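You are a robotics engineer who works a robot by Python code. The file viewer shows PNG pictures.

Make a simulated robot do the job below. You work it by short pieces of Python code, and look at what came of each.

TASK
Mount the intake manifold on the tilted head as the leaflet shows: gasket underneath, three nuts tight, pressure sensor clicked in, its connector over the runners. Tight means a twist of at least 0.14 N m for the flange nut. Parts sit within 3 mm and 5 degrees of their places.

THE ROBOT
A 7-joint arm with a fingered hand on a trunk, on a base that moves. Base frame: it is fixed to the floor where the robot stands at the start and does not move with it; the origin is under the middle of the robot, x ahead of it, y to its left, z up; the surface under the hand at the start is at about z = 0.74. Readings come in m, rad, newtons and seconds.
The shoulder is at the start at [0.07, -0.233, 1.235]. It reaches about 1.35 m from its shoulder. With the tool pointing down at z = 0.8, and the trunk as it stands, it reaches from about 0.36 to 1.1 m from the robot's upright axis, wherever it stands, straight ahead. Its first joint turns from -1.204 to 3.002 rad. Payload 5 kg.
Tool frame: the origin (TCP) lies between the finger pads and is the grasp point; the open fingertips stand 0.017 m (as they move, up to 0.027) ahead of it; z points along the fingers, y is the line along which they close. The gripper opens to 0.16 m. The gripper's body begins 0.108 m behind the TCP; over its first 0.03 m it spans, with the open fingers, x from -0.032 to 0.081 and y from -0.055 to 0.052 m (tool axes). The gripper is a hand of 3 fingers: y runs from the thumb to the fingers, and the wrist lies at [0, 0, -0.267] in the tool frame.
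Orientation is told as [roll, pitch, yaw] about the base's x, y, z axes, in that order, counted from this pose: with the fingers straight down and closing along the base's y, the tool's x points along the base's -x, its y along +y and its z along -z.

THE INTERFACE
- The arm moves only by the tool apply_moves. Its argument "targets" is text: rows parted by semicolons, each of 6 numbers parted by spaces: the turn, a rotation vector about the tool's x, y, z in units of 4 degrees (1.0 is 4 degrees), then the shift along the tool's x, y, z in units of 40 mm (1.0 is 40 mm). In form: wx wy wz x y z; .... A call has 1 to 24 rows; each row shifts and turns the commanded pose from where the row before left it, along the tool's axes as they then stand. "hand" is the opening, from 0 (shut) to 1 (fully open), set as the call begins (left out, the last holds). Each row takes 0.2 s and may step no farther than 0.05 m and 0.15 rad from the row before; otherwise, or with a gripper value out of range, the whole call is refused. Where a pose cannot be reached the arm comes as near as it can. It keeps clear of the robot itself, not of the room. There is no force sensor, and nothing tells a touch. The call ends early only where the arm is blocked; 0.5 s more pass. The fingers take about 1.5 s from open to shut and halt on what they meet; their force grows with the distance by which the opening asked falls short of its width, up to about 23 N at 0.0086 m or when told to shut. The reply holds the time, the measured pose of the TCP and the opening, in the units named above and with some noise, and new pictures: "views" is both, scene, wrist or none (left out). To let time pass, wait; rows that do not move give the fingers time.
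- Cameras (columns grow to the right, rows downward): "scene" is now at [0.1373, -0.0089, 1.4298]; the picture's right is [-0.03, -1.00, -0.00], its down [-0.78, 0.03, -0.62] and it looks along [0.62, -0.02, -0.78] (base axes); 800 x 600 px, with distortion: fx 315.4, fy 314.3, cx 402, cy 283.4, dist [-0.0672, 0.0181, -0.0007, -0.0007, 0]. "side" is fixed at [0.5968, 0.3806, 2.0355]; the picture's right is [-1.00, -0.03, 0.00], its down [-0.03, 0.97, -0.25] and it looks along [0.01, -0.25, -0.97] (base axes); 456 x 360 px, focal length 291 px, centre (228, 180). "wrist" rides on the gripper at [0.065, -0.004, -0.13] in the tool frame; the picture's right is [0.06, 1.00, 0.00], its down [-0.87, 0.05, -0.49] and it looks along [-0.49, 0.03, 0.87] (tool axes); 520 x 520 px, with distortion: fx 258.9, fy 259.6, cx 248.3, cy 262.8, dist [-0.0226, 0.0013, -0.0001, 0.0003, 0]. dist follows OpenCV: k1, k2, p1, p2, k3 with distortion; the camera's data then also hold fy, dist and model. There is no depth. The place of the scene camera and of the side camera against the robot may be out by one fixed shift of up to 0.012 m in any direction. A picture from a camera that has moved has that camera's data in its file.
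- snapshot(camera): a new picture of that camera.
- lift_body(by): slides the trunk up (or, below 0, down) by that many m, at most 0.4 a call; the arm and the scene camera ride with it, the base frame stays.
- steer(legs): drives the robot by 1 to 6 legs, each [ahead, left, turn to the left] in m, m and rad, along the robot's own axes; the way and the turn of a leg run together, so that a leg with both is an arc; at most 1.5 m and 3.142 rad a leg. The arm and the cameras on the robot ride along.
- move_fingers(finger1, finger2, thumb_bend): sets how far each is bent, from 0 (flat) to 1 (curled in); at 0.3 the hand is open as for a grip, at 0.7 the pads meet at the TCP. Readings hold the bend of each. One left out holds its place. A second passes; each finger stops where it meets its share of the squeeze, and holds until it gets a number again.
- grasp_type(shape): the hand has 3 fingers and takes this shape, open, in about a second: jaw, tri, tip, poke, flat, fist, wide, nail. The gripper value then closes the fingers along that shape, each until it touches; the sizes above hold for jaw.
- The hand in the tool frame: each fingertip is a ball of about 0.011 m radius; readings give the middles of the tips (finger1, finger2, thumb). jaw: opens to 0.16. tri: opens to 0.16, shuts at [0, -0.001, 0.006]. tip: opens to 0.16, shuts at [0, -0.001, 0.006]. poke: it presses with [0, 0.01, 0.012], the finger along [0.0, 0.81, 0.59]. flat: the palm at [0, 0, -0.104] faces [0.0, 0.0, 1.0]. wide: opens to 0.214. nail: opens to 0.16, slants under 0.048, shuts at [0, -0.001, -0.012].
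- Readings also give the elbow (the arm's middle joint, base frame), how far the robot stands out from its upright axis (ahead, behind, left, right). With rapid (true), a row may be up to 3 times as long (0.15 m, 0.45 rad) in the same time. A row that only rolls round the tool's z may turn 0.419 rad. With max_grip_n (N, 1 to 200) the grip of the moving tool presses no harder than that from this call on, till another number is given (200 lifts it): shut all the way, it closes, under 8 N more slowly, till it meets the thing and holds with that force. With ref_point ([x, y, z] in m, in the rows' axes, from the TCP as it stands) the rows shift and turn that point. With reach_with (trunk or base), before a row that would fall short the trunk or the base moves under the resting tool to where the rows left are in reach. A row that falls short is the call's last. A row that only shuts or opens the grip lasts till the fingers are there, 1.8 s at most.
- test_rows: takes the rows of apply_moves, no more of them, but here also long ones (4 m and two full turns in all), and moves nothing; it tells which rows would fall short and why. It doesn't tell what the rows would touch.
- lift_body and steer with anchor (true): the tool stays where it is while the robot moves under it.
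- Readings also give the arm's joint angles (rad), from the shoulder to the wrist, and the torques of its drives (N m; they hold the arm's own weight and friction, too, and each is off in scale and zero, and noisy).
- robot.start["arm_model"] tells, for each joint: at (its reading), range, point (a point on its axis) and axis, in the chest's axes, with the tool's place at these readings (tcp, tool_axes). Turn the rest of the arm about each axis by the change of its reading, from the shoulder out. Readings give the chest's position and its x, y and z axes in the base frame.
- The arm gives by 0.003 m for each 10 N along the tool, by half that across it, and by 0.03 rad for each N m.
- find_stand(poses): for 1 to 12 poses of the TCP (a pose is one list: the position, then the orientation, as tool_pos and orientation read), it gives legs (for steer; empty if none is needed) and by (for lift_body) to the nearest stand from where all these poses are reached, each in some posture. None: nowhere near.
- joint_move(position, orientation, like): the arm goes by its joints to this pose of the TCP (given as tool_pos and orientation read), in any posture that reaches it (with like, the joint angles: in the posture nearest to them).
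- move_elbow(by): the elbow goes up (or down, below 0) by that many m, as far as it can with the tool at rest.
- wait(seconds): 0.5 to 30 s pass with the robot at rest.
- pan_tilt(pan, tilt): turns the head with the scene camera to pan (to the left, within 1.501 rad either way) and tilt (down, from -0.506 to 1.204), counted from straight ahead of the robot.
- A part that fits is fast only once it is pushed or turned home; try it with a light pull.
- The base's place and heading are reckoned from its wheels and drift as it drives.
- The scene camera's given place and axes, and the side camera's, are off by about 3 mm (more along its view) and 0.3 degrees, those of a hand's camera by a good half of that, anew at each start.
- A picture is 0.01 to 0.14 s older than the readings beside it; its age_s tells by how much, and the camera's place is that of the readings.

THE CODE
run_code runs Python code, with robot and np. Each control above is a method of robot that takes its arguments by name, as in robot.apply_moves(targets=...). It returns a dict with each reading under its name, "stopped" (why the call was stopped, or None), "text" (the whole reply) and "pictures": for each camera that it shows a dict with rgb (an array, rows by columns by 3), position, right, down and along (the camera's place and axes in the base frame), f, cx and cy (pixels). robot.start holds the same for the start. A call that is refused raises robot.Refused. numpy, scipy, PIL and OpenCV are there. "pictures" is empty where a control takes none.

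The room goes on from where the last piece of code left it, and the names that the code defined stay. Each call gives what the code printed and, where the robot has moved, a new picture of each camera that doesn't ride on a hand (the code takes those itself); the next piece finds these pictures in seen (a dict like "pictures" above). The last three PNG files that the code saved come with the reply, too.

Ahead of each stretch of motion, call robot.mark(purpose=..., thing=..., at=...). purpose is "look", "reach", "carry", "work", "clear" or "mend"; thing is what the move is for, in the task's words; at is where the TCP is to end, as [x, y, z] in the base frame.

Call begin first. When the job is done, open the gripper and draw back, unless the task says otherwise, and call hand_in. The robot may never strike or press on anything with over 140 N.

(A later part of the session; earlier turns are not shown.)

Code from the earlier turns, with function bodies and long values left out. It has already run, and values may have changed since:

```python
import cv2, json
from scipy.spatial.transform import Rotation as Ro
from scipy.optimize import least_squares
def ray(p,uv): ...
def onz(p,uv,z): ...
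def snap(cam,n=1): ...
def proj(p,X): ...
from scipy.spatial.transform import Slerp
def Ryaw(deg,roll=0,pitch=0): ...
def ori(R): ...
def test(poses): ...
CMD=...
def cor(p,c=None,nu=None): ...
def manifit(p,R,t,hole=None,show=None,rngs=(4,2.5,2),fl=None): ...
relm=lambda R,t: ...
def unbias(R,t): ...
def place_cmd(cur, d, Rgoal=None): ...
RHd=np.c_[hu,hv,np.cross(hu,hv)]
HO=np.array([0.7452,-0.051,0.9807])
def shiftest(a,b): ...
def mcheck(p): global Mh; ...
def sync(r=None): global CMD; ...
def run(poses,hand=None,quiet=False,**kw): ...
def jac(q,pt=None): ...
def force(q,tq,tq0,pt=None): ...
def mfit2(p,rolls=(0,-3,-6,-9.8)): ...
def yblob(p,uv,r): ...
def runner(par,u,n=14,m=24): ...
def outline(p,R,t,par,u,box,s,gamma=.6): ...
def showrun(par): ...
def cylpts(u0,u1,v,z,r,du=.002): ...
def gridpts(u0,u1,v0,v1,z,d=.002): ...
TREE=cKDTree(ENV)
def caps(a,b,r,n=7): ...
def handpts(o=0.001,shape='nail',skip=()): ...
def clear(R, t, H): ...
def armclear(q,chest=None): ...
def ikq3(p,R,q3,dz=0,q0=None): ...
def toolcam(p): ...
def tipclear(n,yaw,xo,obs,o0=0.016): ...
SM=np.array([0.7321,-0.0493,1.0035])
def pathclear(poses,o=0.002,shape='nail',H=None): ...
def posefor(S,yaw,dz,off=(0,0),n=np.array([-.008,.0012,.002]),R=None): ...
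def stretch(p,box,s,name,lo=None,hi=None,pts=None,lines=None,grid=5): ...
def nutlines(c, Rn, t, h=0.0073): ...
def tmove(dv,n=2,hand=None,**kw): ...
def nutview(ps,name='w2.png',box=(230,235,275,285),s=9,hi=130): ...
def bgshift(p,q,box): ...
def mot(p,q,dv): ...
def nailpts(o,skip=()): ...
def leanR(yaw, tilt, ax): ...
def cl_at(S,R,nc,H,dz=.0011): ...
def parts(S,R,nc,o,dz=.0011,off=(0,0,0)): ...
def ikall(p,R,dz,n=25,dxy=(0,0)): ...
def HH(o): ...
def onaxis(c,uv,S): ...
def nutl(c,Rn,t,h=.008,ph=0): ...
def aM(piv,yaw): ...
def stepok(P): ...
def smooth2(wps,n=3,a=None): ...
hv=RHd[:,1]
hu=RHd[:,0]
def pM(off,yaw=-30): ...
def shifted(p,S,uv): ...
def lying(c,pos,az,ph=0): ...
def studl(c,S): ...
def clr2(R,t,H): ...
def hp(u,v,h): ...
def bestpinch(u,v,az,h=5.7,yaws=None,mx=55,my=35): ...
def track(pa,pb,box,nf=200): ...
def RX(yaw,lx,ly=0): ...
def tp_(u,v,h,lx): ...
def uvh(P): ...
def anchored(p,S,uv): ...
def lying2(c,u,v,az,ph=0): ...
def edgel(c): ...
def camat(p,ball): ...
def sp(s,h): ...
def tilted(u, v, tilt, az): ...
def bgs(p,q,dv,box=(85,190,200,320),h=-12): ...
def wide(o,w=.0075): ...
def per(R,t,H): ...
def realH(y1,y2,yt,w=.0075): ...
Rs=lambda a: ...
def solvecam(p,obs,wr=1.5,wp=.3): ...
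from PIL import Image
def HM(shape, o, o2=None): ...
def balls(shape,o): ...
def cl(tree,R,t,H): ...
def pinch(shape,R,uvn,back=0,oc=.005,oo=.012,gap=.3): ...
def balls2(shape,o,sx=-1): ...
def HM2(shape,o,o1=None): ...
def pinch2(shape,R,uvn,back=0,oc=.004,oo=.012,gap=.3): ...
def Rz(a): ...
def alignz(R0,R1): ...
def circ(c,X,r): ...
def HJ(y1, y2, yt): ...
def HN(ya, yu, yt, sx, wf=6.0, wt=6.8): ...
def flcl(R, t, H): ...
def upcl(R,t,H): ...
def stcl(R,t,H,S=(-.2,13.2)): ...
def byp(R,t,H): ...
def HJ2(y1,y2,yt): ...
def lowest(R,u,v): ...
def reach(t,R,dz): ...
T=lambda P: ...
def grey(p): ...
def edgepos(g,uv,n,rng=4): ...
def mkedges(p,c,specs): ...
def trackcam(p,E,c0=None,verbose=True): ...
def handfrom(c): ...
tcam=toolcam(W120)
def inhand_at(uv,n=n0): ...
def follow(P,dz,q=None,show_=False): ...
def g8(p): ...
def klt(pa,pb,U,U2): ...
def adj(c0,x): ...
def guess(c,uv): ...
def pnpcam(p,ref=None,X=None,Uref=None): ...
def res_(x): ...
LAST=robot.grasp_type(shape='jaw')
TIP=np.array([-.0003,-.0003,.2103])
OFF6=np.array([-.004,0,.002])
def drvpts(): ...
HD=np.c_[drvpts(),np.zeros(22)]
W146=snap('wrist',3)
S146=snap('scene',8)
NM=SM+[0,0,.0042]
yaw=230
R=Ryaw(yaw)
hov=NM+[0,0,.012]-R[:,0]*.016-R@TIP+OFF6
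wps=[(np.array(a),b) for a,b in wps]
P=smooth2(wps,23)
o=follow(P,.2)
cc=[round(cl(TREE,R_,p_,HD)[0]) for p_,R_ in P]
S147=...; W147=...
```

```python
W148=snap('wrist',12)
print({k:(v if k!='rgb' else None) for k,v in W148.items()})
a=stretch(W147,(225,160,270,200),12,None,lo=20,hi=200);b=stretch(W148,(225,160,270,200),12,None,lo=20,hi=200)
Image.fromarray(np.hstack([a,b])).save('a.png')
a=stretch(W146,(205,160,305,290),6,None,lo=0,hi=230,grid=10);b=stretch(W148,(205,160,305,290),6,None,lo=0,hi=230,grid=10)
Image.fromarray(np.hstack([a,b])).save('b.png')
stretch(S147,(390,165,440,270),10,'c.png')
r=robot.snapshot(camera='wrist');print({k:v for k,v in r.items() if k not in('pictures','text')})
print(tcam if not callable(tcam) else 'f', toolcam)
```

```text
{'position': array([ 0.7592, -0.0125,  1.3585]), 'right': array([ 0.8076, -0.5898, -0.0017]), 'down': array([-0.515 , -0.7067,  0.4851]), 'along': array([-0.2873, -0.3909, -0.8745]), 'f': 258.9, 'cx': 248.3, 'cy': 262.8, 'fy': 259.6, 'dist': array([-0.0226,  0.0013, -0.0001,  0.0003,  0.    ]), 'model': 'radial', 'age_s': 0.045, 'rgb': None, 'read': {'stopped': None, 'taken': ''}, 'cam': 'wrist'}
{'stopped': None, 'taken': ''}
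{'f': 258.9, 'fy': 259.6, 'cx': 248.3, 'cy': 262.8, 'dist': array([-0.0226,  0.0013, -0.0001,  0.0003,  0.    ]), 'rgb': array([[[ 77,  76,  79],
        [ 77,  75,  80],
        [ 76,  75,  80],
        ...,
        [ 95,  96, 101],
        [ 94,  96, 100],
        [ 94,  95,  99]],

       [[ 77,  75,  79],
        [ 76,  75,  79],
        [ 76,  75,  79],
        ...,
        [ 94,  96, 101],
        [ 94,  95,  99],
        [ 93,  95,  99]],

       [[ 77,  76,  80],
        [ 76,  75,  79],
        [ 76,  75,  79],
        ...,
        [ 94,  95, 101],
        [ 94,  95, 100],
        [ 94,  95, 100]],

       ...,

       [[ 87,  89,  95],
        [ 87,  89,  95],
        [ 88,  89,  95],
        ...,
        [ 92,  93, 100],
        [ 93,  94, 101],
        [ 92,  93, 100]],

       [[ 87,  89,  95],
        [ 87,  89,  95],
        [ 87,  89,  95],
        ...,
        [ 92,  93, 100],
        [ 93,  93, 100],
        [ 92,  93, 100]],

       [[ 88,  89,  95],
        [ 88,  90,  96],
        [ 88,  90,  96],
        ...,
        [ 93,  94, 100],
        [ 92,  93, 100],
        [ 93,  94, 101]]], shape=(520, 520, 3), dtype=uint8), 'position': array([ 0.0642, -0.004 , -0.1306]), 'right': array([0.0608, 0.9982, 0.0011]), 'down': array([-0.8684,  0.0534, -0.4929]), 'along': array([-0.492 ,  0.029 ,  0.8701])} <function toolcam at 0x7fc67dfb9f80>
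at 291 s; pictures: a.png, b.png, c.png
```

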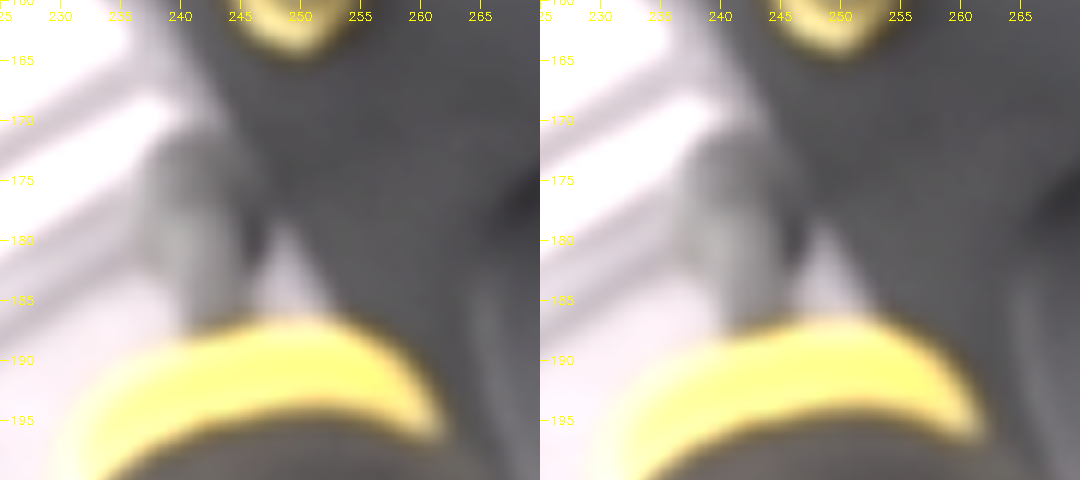

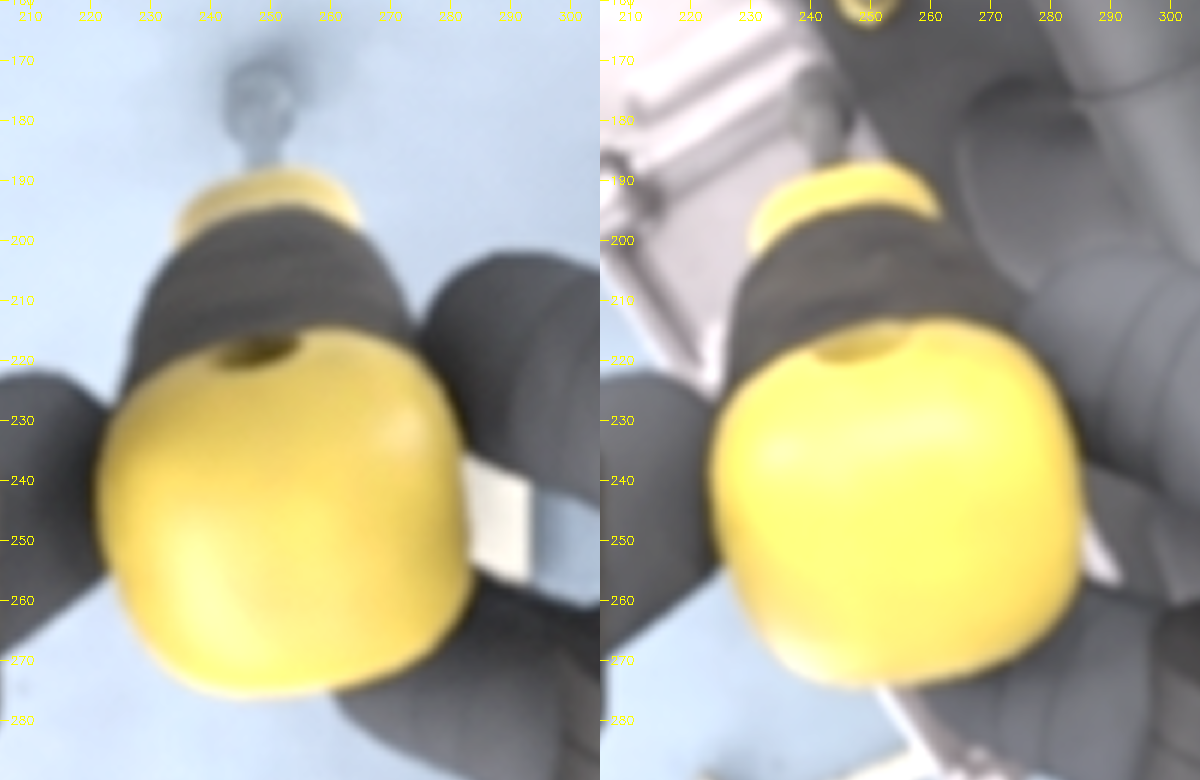

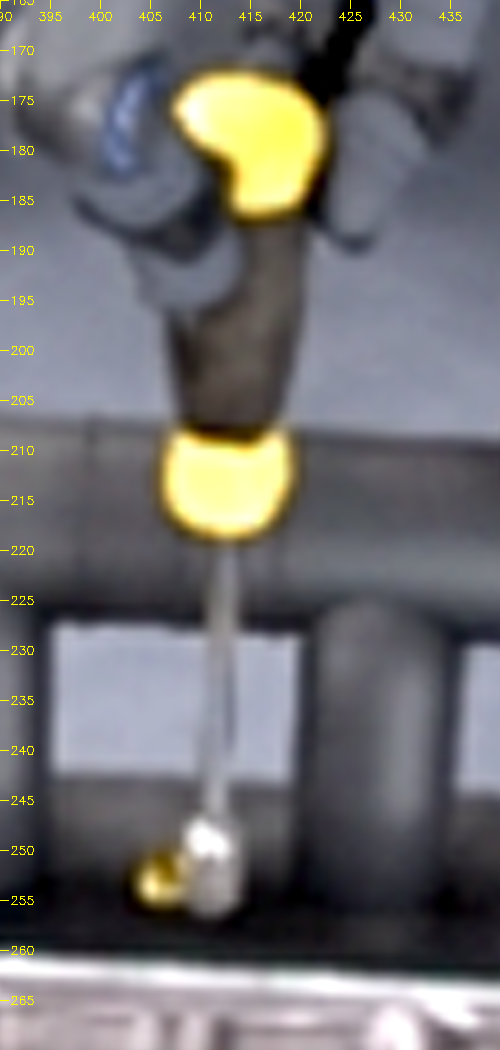

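```python
c148,tp148,Rt148=anchored(W148,SM,(250.0,158.4))
print(tp148,np.degrees(ori(Rt148)),CMD[0]-tp148)
tc_=toolcam(W148)
def tipfrom(uv,L=.2103): 
    X=onz(tcam,np.array(uv,float),L);return X
for uv in ((241.8,176.8),(248.9,175.1)):
    T=tipfrom(uv);print(T*1e3, tp148+Rt148@T, (tp148+Rt148@T-SM)*1e3)
def ring(c,ax,r,n=40):
    ax=ax/np.linalg.norm(ax);a=np.cross(ax,[1,0,0]);a/=np.linalg.norm(a);b=np.cross(ax,a);t=np.linspace(0,2*np.pi,n)
    return c+r*(np.outer(np.cos(t),a)+np.outer(np.sin(t),b))
T=tipfrom((241.8,176.8));G0=np.array([0,0,.005]);ax=(T-G0)/np.linalg.norm(T-G0)
L=[(proj(tcam,ring(T,ax,.0072)),(255,0,0)),(proj(tcam,ring(T-ax*.02,ax,.0072)),(0,255,0)),(proj(c148,ring(SM+[0,0,.0042],np.array([0,0,1.]),.005)),(0,0,255)),(proj(c148,ring(SM-[0,0,.003],np.array([0,0,1.]),.007)),(255,0,255))]
stretch(W148,(225,145,270,195),20,'a.png',lo=20,hi=220,lines=L)
cs_=dict(cor(S147))
Tw=tp148+Rt148@T;aw=Rt148@ax
L=[(proj(cs_,ring(Tw,aw,.0072)),(255,0,0)),(proj(cs_,ring(Tw-aw*.02,aw,.0072)),(0,255,0)),(proj(cs_,np.array([Tw,Tw-aw*.23])),(0,255,255)),(proj(cs_,ring(SM+[0,0,.0042],np.array([0,0,1.]),.005)),(0,0,255)),(proj(cs_,ring(SM-[0,0,.003],np.array([0,0,1.]),.007)),(255,0,255))]
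stretch(S147,(395,215,425,265),20,'b.png',lines=L)
```

```text
[ 0.7201 -0.064   1.2283] [  -0.2043    0.4595 -129.758 ] [-0.0018  0.0025  0.0037]
[ -3.4981  -8.6072 210.3   ] [ 0.7117 -0.0595  1.018 ] [-20.3826 -10.1515  14.48  ]
[ -0.8543   0.3128 210.3   ] [ 0.7203 -0.0631  1.018 ] [-11.8344 -13.8236  14.4695]
at 291 s; pictures: a.png, b.png
```

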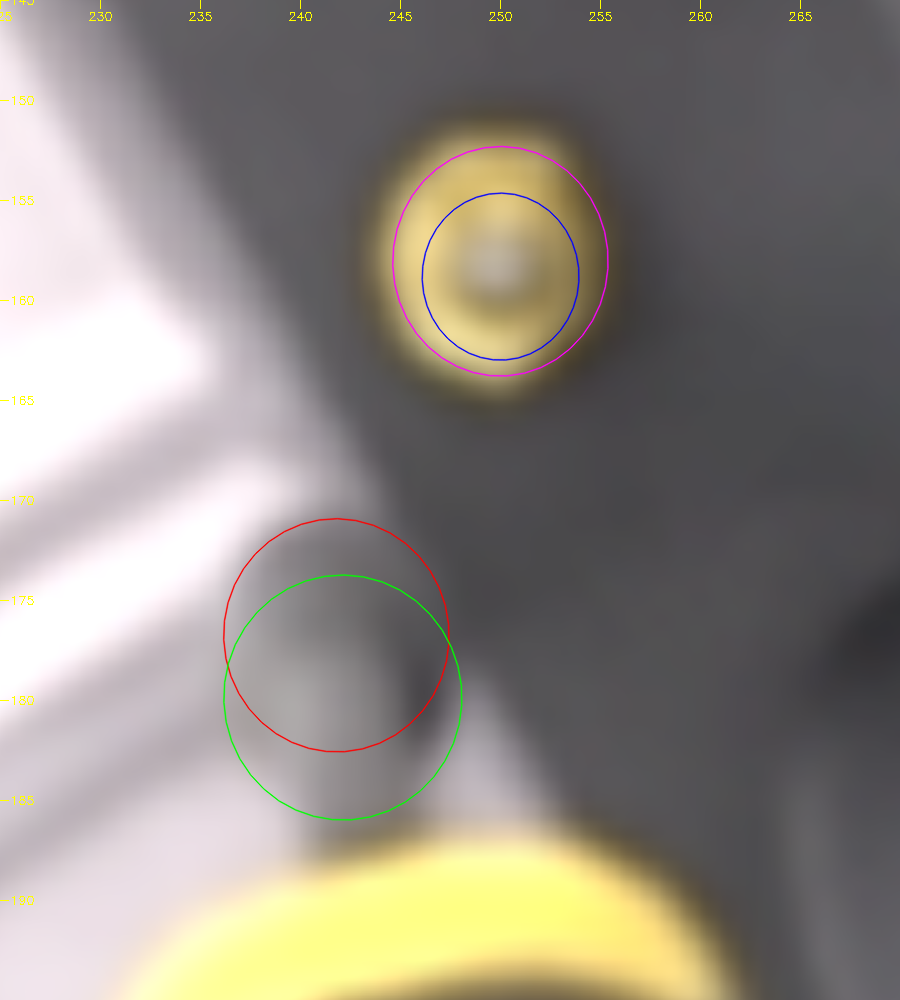

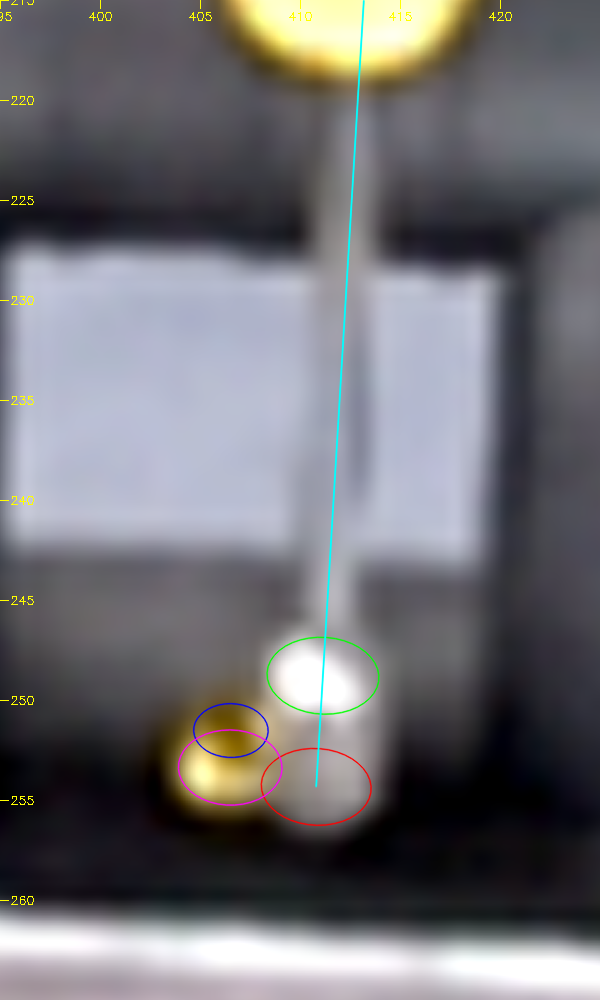

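```python
Hc_=onz(tcam,np.array([254.3,244.]),-.009);print(Hc_*1e3)
TIP=tipfrom((241.8,176.8));DAX=(TIP-Hc_)/np.linalg.norm(TIP-Hc_);print(DAX,np.degrees(np.arccos(DAX[2])))
def rot_to(a,b):
    v=np.cross(a,b);s=np.linalg.norm(v);return Ro.from_rotvec(v/s*np.arctan2(s,a@b)).as_matrix() if s>1e-9 else np.eye(3)
dR=rot_to(Rt148@DAX,np.array([0,0,-1.]))
Rn_=dR@Rt148
tgt_tip=SM+[0,0,.0042+.0025]
tpn=tgt_tip-Rn_@TIP
pc=CMD[0]+(tpn-tp148);Rc_=dR@CMD[1]
print(pc,np.degrees(ori(Rc_)),(tpn-tp148)*1e3)
# socket path: across first, then down
def tippath(p1,R1,n,zlate=True):
    p0,R0=CMD;a=p0+R0@TIP;b=p1+R1@TIP;sl=Slerp([0,1],Ro.from_matrix([R0,R1]));out=[]
    for i in range(1,n+1):
        s=i/n;s=s*s*(3-2*s);Ri=sl(s).as_matrix();t=a+(b-a)*np.array([s,s,s*s if zlate else s]);out.append((t-Ri@TIP,Ri))
    return out
P=tippath(pc,Rc_,5)
robot.mark(purpose='reach',thing='middle nut with the nut driver',at=[float(x) for x in pc])
r=run(P)
W149=snap('wrist',8);S149=snap('scene',8)
a=stretch(W149,(222,152,267,197),16,None,lo=10,hi=160)
b=stretch(S149,(392,228,422,264),20,None)
Image.fromarray(np.hstack([a,b])).save('a.png')
```

```text
[ 6.7321  2.4489 -9.    ]
[-0.0465 -0.0503  0.9976] 3.9292897026168507
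[ 0.7247 -0.0504  1.2243] [   3.08      2.2217 -129.9403] [ 6.4745 11.1652 -7.6679]
t 292.1 pos [0.7277, -0.0513, 1.2223] ori [   3.15    2.46 -129.66] w 0.0218 stopped None
  err mm [ 3.  -0.9 -2. ] deg [ 0.14 -0.21  0.28] q [2.176, 0.389, -2.086, 1.916, -1.133, 0.363, -2.539]
  tips [[0.0152, 0.0213, 0.0073], [-0.0151, 0.0155, 0.0039], [0.0, -0.0229, 0.005]] tq [47.19, -0.45, 17.08, -6.88, 0.17, -0.04, 0.09]
at 292 s; pictures: scene, side, a.png
```

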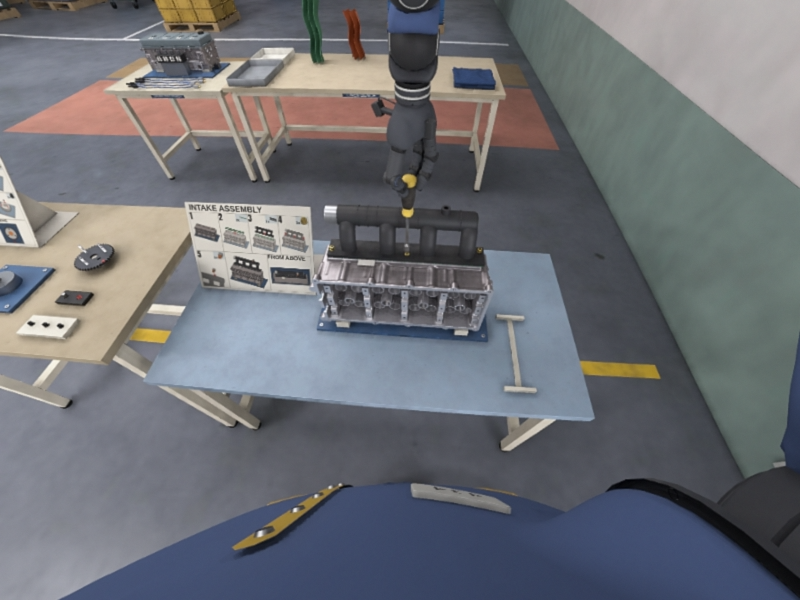

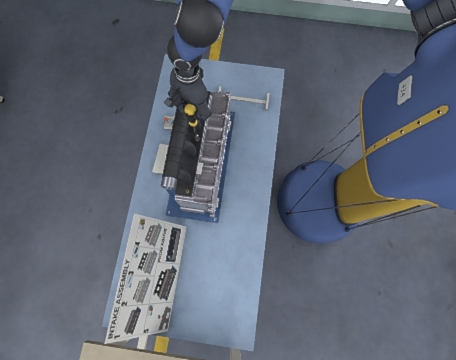

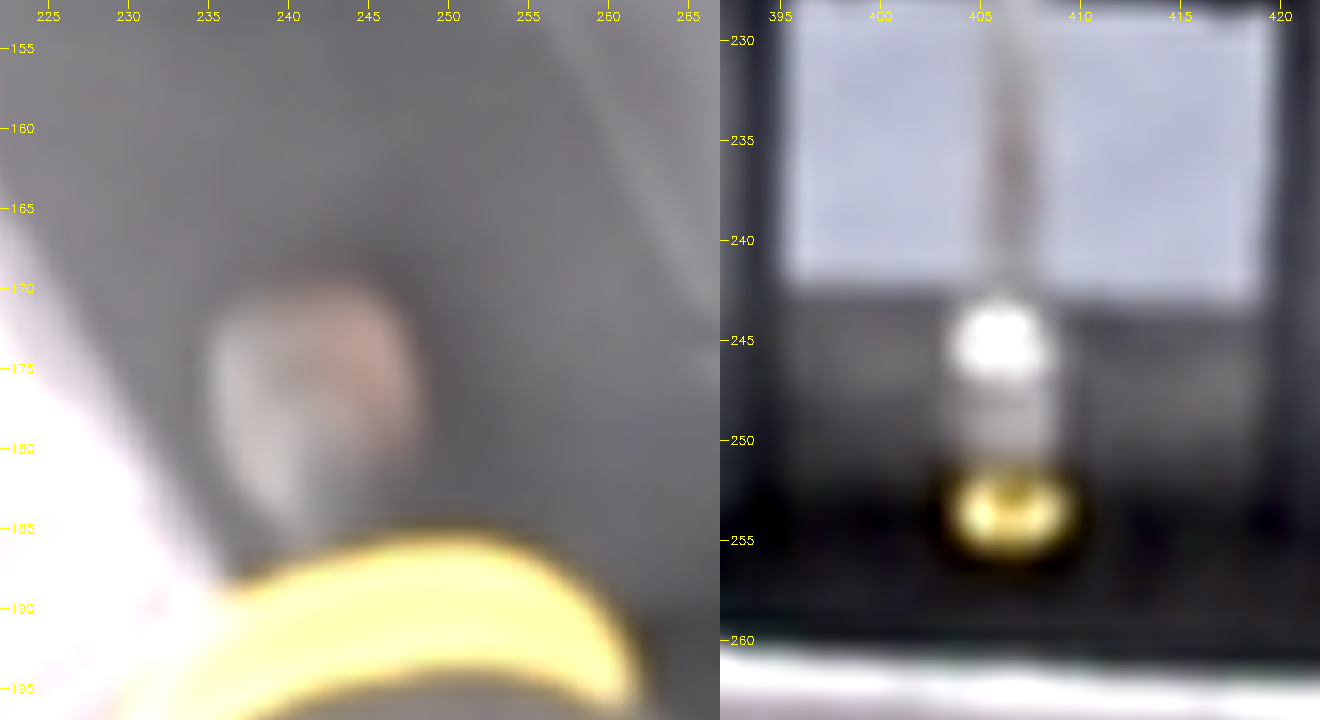

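```python
Image.fromarray(np.hstack([W148['rgb'],W149['rgb']]).astype(np.uint8)).resize((1560,780)).save('a.png')
a=stretch(W148,(205,160,305,290),6,None,lo=0,hi=230,grid=10);b=stretch(W149,(205,160,305,290),6,None,lo=0,hi=230,grid=10)
Image.fromarray(np.hstack([a,b])).save('b.png')
```

```text
at 292 s; pictures: a.png, b.png
```

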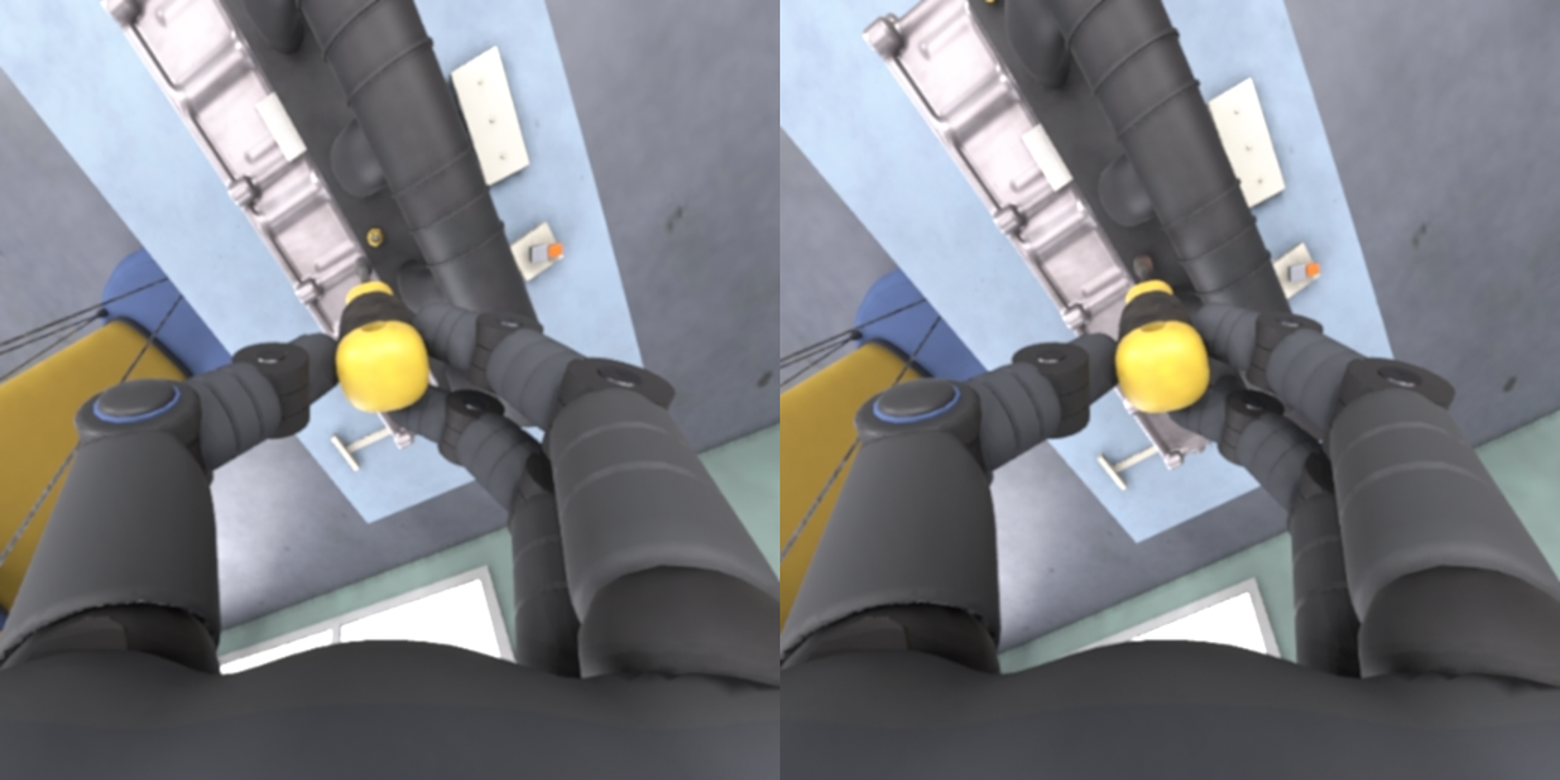

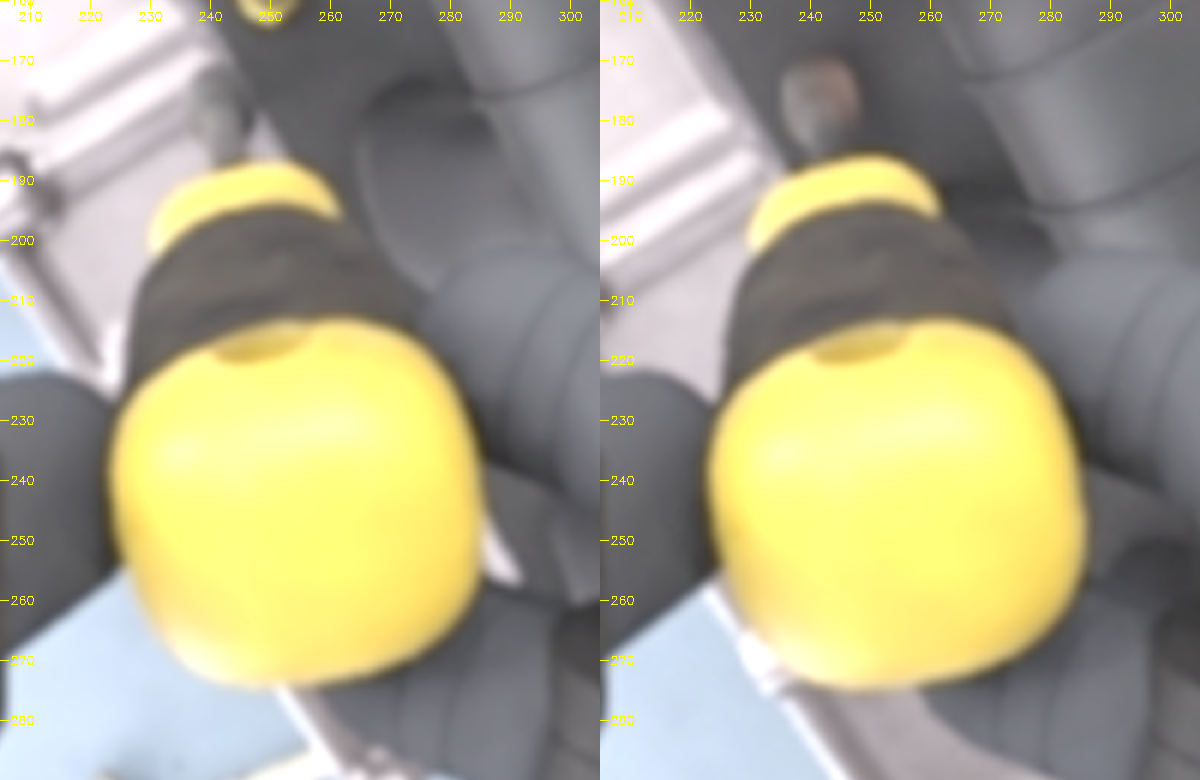

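```python
def depthmap(c,uv):
    # rough 3D point for a pixel from known geometry
    o=c['position'];out=[];kind=[]
    for u in uv:
        d=ray(c,np.array(u,float));d=np.array(d[1] if isinstance(d,tuple) else d).ravel()
        ts=np.arange(.15,2.2,.001);X=o+np.outer(ts,d);A=(X-HO)@RHd*1e3;U_,V_,H_=A[:,0],A[:,1],-A[:,2]-14.2
        pl=(np.hypot(V_+40.5,H_-83)<26.6)&(abs(U_)<200)
        fl=(H_<0)&(H_>-14)&(V_>-34)&(V_<28.4)&(abs(U_)<215)
        hd=(H_<-15-np.maximum(V_-44,0)*.25)&(V_>-34)&(V_<118)&(abs(U_)<225)&(H_>-200)
        tb=(X[:,2]<.74)&(X[:,2]>.735)&(X[:,0]>.45)&(X[:,0]<1.0)&(X[:,1]>-.58)&(X[:,1]<.55)
        fo=X[:,2]<0
        m=np.array([pl,fl,hd,tb,fo]);a=m.any(0)
        if not a.any(): out.append(X[-1]);kind.append(-1);continue
        i=a.argmax();out.append(X[i]);kind.append(int(m[:,i].argmax()))
    return np.array(out),np.array(kind)
HANDMASK=np.full((520,520),255,np.uint8)
cv2.fillPoly(HANDMASK,[np.array([(0,400),(35,260),(120,225),(205,205),(222,160),(275,160),(295,185),(380,200),(470,245),(520,350),(520,520),(0,520)])],0)
def mkmap(p,c):
    g=g8(p);f=np.clip((g.astype(np.float32)-cv2.GaussianBlur(g.astype(np.float32),(0,0),6))*1.5+128,0,255).astype(np.uint8)
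    U=cv2.goodFeaturesToTrack(f,150,.02,7,mask=HANDMASK)[:,0].astype(float);X,k=depthmap(c,U);ok=k>=0
    return dict(p=p,U=U[ok],X=X[ok],k=k[ok],off=c['position']-cor(p)['position'])
def locate(p,M,pr=True):
    c0=dict(cor(p));c0['position']=c0['position']+M['off'];V,ok=klt(M['p'],p,M['U'],proj(c0,M['X']))
    ok&=HANDMASK[np.clip(V[:,1].astype(int),0,519),np.clip(V[:,0].astype(int),0,519)]>0
    s=least_squares(lambda x:np.r_[((proj(adj(c0,x),M['X'][ok])-V[ok])/.2).ravel(),x[:3]/3,x[3:]/.3],np.zeros(6),loss='cauchy')
    if pr: print('pnp',s.x.round(2),ok.sum(),np.median(np.abs(s.fun[:-6])).round(2)*.2,np.bincount(M['k'][ok]))
    return adj(c0,s.x)
MM=mkmap(W148,c148)
c149=locate(W149,MM)
tp149,Rt149=handfrom(c149)
print(tp149,np.degrees(ori(Rt149)),(CMD[0]-tp149)*1e3,proj(c149,NM))
T=tipfrom((241.3,175.5));print(T*1e3,(tp149+Rt149@T-SM)*1e3)
L=[(proj(tcam,ring(T,DAX,.0072)),(255,0,0)),(proj(tcam,ring(T-DAX*.02,DAX,.0072)),(0,255,0)),(proj(c149,ring(SM+[0,0,.0042],np.array([0,0,1.]),.005)),(0,0,255)),(proj(c149,ring(SM-[0,0,.003],np.array([0,0,1.]),.007)),(255,0,255))]
a=stretch(W149,(225,158,260,193),24,None,lo=10,hi=130,lines=L)
Tw=tp149+Rt149@T;aw=Rt149@DAX
L=[(proj(cs_,ring(Tw,aw,.0072)),(255,0,0)),(proj(cs_,ring(Tw-aw*.02,aw,.0072)),(0,255,0)),(proj(cs_,np.array([Tw,Tw-aw*.23])),(0,255,255)),(proj(cs_,ring(SM+[0,0,.0042],np.array([0,0,1.]),.005)),(0,0,255)),(proj(cs_,ring(SM-[0,0,.003],np.array([0,0,1.]),.007)),(255,0,255))]
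b=stretch(S149,(394,226,419,261),24,None,lines=L)
Image.fromarray(np.hstack([a,b])).save('a.png')
```

```text
pnp [-0.   -0.8  -0.85  0.21 -0.04 -0.08] 77 0.18600000000000003 [ 2  3 37 22 13]
[ 0.7263 -0.0525  1.2217] [   2.9589    2.7151 -129.8066] [-1.6081  2.1673  2.6661] [241.7944 176.6104]
[ -1.9328  -9.3217 210.3   ] [0.5563 1.9652 7.8099]
at 292 s; pictures: a.png
```

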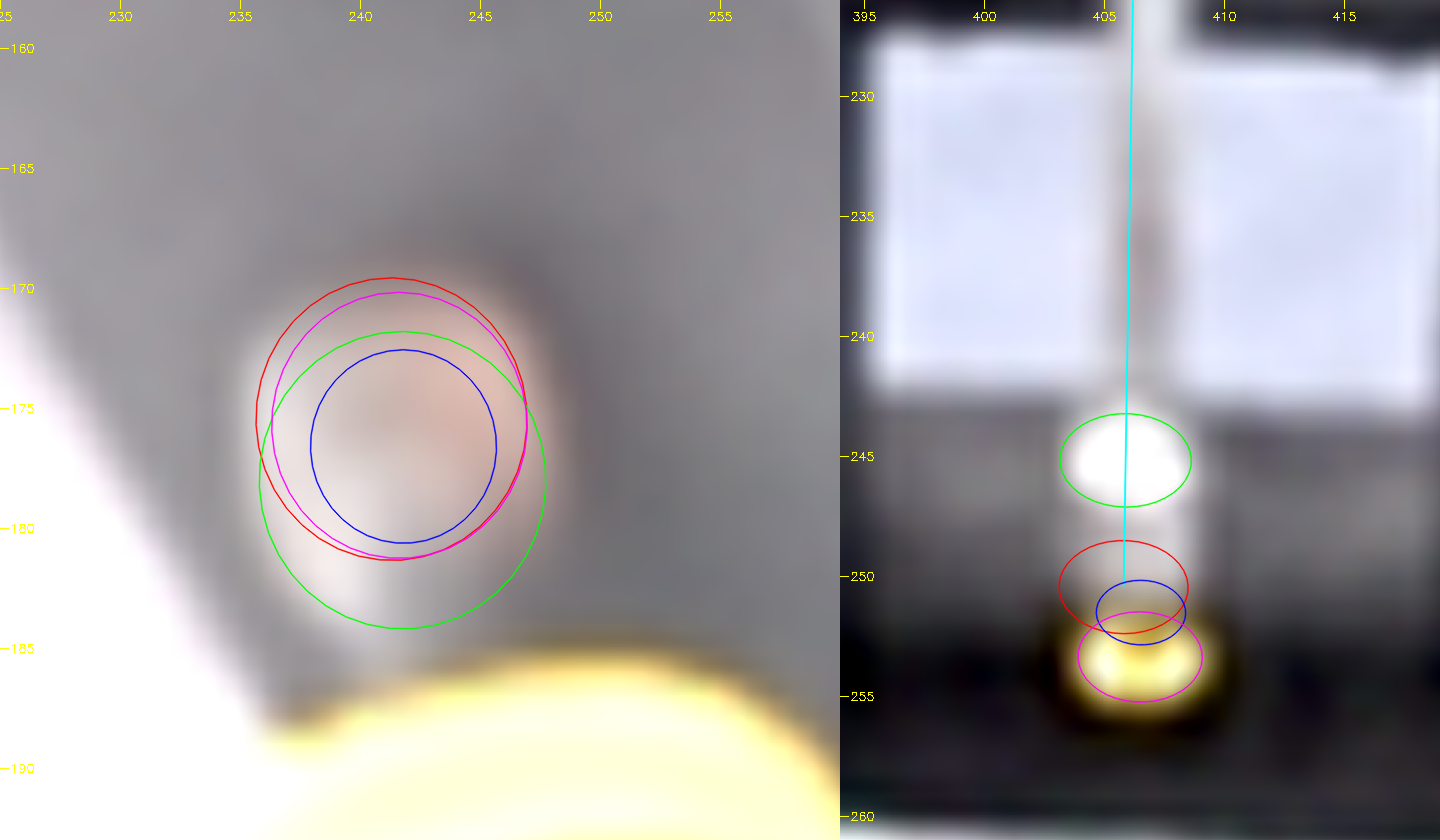

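```python
TIP=tipfrom((241.5,175.4));DAX=(TIP-Hc_)/np.linalg.norm(TIP-Hc_)
p0,R0=CMD[0].copy(),CMD[1].copy()
P=[(p0+np.array(d)*1e-3,R0) for d in ((-.7,-1.4,-1),(-.7,-1.4,-2.5),(-.7,-1.4,-4.2),(-.7,-1.4,-5.6))]
robot.mark(purpose='reach',thing='middle nut with the nut driver',at=[float(x) for x in P[-1][0]])
r=run(P)
def look(M,S,uv=None,name='a.png',sc=True):
    global Wl,Sl,cl_,tpl,Rtl
    Wl=snap('wrist',6);cl_=locate(Wl,M);tpl,Rtl=handfrom(cl_)
    T=TIP if uv is None else tipfrom(uv)
    print('cmd-true',((CMD[0]-tpl)*1e3).round(1),'tip-stud',((tpl+Rtl@T-S)*1e3).round(1),'nut px',proj(cl_,S+[0,0,.002]).round(1))
    u=proj(tcam,T);Z=np.array([0,0,1.])
    L=[(proj(tcam,ring(T,DAX,.0072)),(255,0,0)),(proj(tcam,ring(T-DAX*.02,DAX,.0072)),(0,255,0)),(proj(cl_,ring(S+[0,0,.002],Z,.005)),(0,0,255))]
    x0,y0=int(u[0])-17,int(u[1])-15
    a=stretch(Wl,(x0,y0,x0+35,y0+35),20,None,lo=10,hi=150,lines=L)
    if sc:
        Sl=snap('scene',6);cs=dict(cor(Sl));Tw=tpl+Rtl@T;aw=Rtl@DAX;u=proj(cs,S);x0,y0=int(u[0])-12,int(u[1])-25
        L=[(proj(cs,ring(Tw,aw,.0072)),(255,0,0)),(proj(cs,ring(Tw-aw*.02,aw,.0072)),(0,255,0)),(proj(cs,ring(S-[0,0,.003],Z,.007)),(255,0,255))]
        a=np.hstack([a,stretch(Sl,(x0,y0,x0+25,y0+35),20,None,lines=L),stretch(Sl,(x0,y0,x0+25,y0+35),20,None)])
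    Image.fromarray(a).save(name);return Wl
W150=look(MM,SM);S150=Sl
```

```text
t 293.2 pos [0.7268, -0.0529, 1.2175] ori [   3.15    2.46 -129.66] w 0.0218 stopped None
  err mm [ 2.8 -1.1 -1.2] deg [ 0.14 -0.21  0.28] q [2.171, 0.391, -2.087, 1.92, -1.129, 0.354, -2.536]
  tips [[0.0152, 0.0213, 0.0073], [-0.0151, 0.0155, 0.0039], [0.0, -0.0229, 0.005]] tq [46.96, -0.82, 16.22, -6.28, 0.17, 0.13, 0.14]
pnp [-0.63 -0.47 -1.54  0.18 -0.07 -0.  ] 76 0.17 [ 3  3 37 20 13]
cmd-true [-1.7  1.5  2.5] tip-stud [0.1 1.3 2.4] nut px [242.  176.3]
at 293 s; pictures: scene, side, a.png
```

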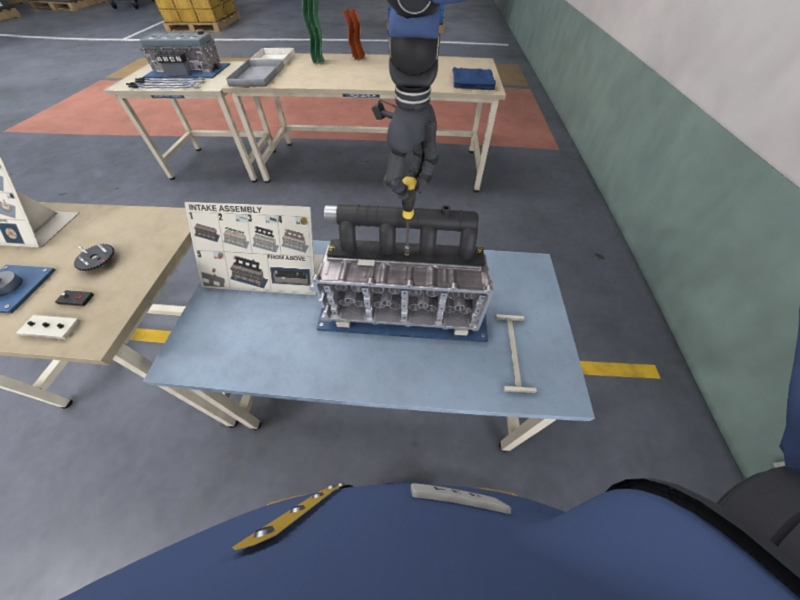

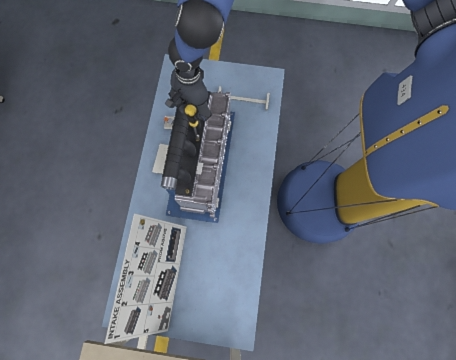

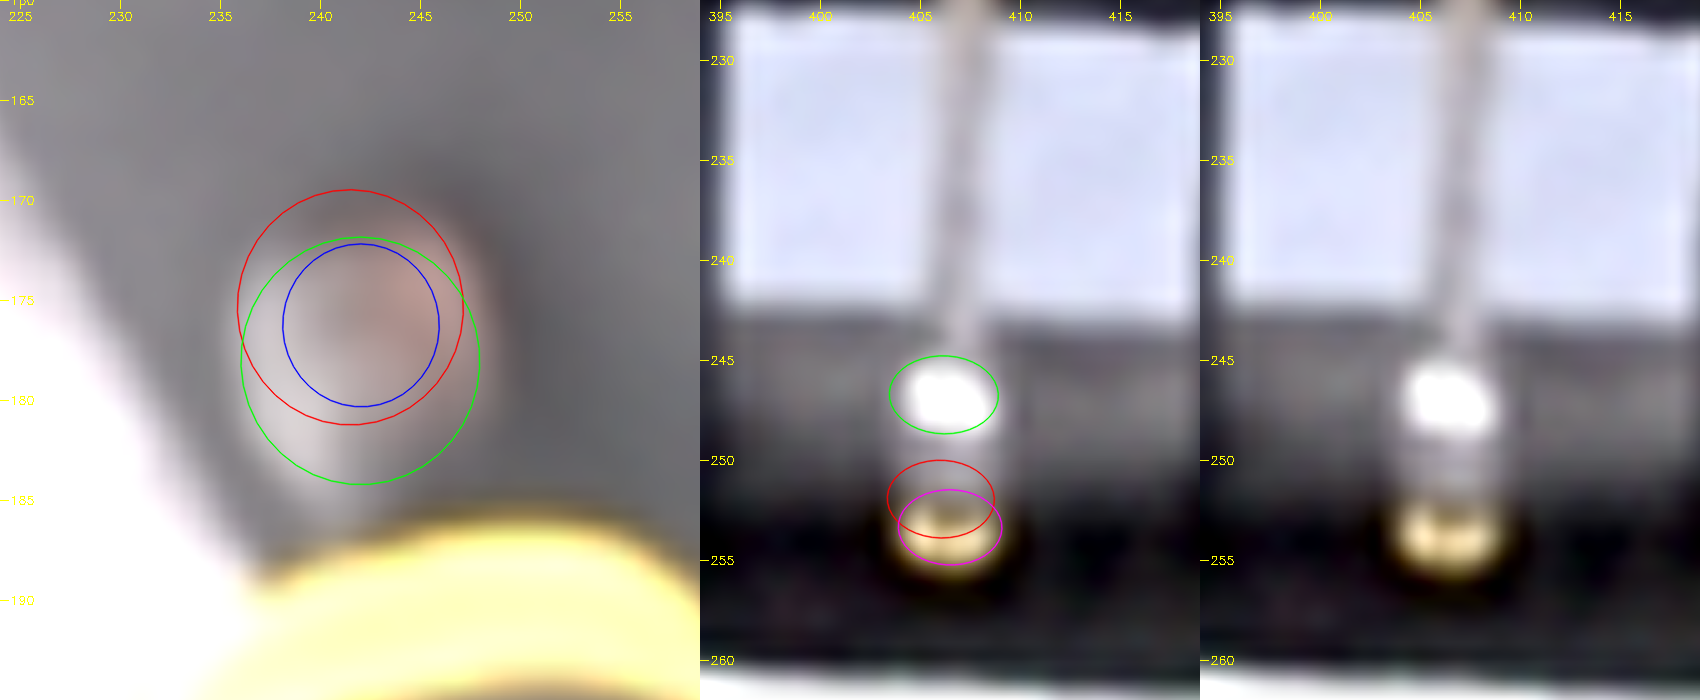

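```python
TIP=tipfrom((242.0,176.3));DAX=(TIP-Hc_)/np.linalg.norm(TIP-Hc_)
def spinposes(start,angs,dzs,dxy=None):
    # angs: cumulative clockwise degrees, dzs: cumulative mm up
    p0,R0=start;a=p0+R0@TIP;out=[]
    for i,(g,z) in enumerate(zip(angs,dzs)):
        Ri=Ro.from_rotvec([0,0,-np.radians(g)]).as_matrix()@R0
        d=np.array([0,0,z*1e-3])
        if dxy is not None: d[:2]=np.array(dxy[i])*1e-3
        out.append((a+d-Ri@TIP,Ri))
    return out
P=spinposes(CMD,[5,13,21,29,35],[-1,-2,-2.8,-3.4,-3.8])
robot.mark(purpose='work',thing='middle nut',at=[float(x) for x in P[-1][0]])
r=run(P)
W151=look(MM,SM);S151=Sl
```

```text
t 294.6 pos [0.7266, -0.0489, 1.2143] ori [   2.86    2.23 -165.13] w 0.0206 stopped None
  err mm [ 2.8 -0.8 -0.6] deg [ 0.21  0.04 -0.18] q [2.129, 0.374, -2.039, 1.892, -1.211, 0.354, -1.937]
  tips [[0.0152, 0.0213, 0.0073], [-0.015, 0.0148, 0.0045], [-0.0005, -0.0241, 0.0046]] tq [45.38, -0.23, 15.67, -5.75, -0.1, 0.14, -0.15]
pnp [  1.61  -0.49 -11.36  -0.    -0.12   0.54] 6 0.378 [0 0 0 6]
cmd-true [-4.   1.7 12.7] tip-stud [  2.1  -1.1 -11.6] nut px [240.9 179.5]
at 295 s; pictures: scene, side, a.png
```

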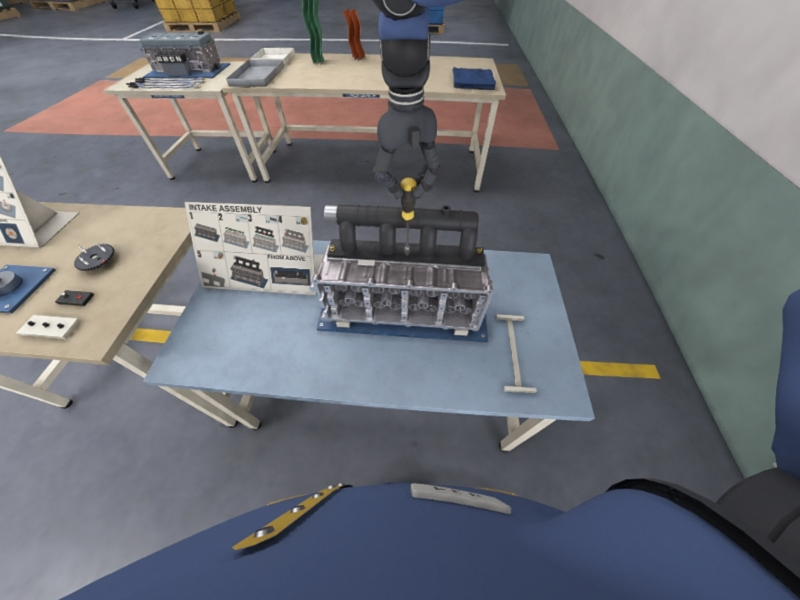

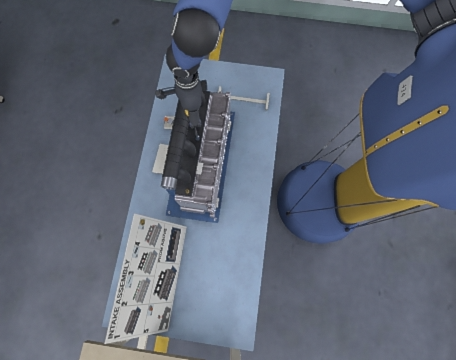

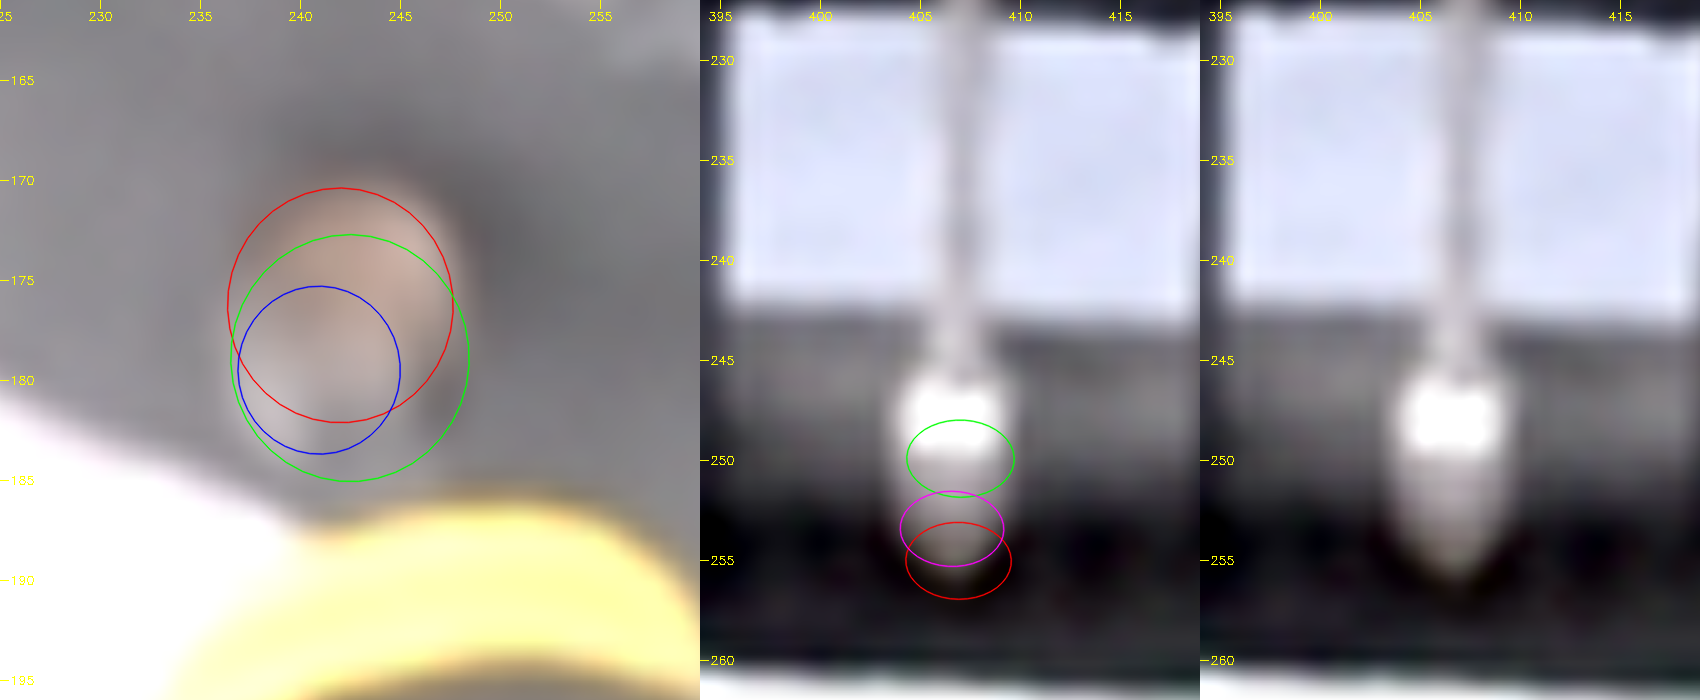

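```python
def ramp(total,vmax,nr=2):
    # cumulative angles with short ease in/out
    n=max(2,int(np.ceil(abs(total)/vmax+nr-0.0)))
    while True:
        s=np.arange(1,n+1);w=np.minimum(1,np.minimum(s,n+1-s)/(nr+.5));c=np.cumsum(w)/w.sum()*total
        if np.abs(np.diff(np.r_[0,c])).max()<=vmax: 
            if n>2:
                s2=np.arange(1,n);w2=np.minimum(1,np.minimum(s2,n-s2)/(nr+.5))
                if (w2/w2.sum()*abs(total)).max()<=vmax: n-=1;continue
            return c
        n+=1
ST_M=(CMD[0].copy(),CMD[1].copy())   # engaged, 35 deg into the stroke
A=ramp(260,19);print(len(A),A.round())
P=spinposes(CMD,A,-A/360*1.0)
qn=np.array(LAST['joint angles']);o=follow(P,.2);print(o[-1][0].round(2),max(x[1] for x in o))
r=run(P,rapid=True)
def look2(S,name='a.png'):
    global Wl,Sl
    Wl=snap('wrist',6);Sl=snap('scene',8);u=proj(tcam,TIP);x0,y0=int(u[0])-17,int(u[1])-15
    L=[(proj(tcam,ring(TIP,DAX,.0072)),(255,0,0)),(proj(tcam,ring(TIP-DAX*.02,DAX,.0072)),(0,255,0))]
    a=stretch(Wl,(x0,y0,x0+35,y0+35),16,None,lo=10,hi=170,lines=L)
    u=proj(dict(cor(Sl)),S);x0,y0=int(u[0])-12,int(u[1])-25
    b=stretch(Sl,(x0,y0,x0+25,y0+35),16,None,lo=10,hi=220)
    c=stretch(Wl,(200,160,312,300),4,None,lo=0,hi=230,grid=20)
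    Image.fromarray(np.hstack([a,b,c])).save(name);return Wl
W152=look2(SM);S152=Sl
```

```text
16 [  7.  22.  40.  58.  76.  94. 112. 130. 148. 166. 184. 202. 220. 238. 253. 260.]
[ 2.12  0.45 -2.04  1.89 -1.14  0.37  2.56] 4.1922799985843677e-16
t 298.1 pos [0.7323, -0.0577, 1.2124] ori [  3.21   2.35 -65.09] w 0.022 stopped None
  err mm [ 3.1 -2.1 -1.8] deg [ 0.17 -0.06 -0.15] q [2.061, 0.471, -1.953, 1.888, -1.227, 0.34, 2.546]
  tips [[0.015, 0.0213, 0.0056], [-0.015, 0.0148, 0.0045], [-0.0005, -0.0241, 0.0046]] tq [45.87, -1.73, 16.96, -4.69, 0.3, 0.07, -0.03]
at 298 s; pictures: scene, side, a.png
```

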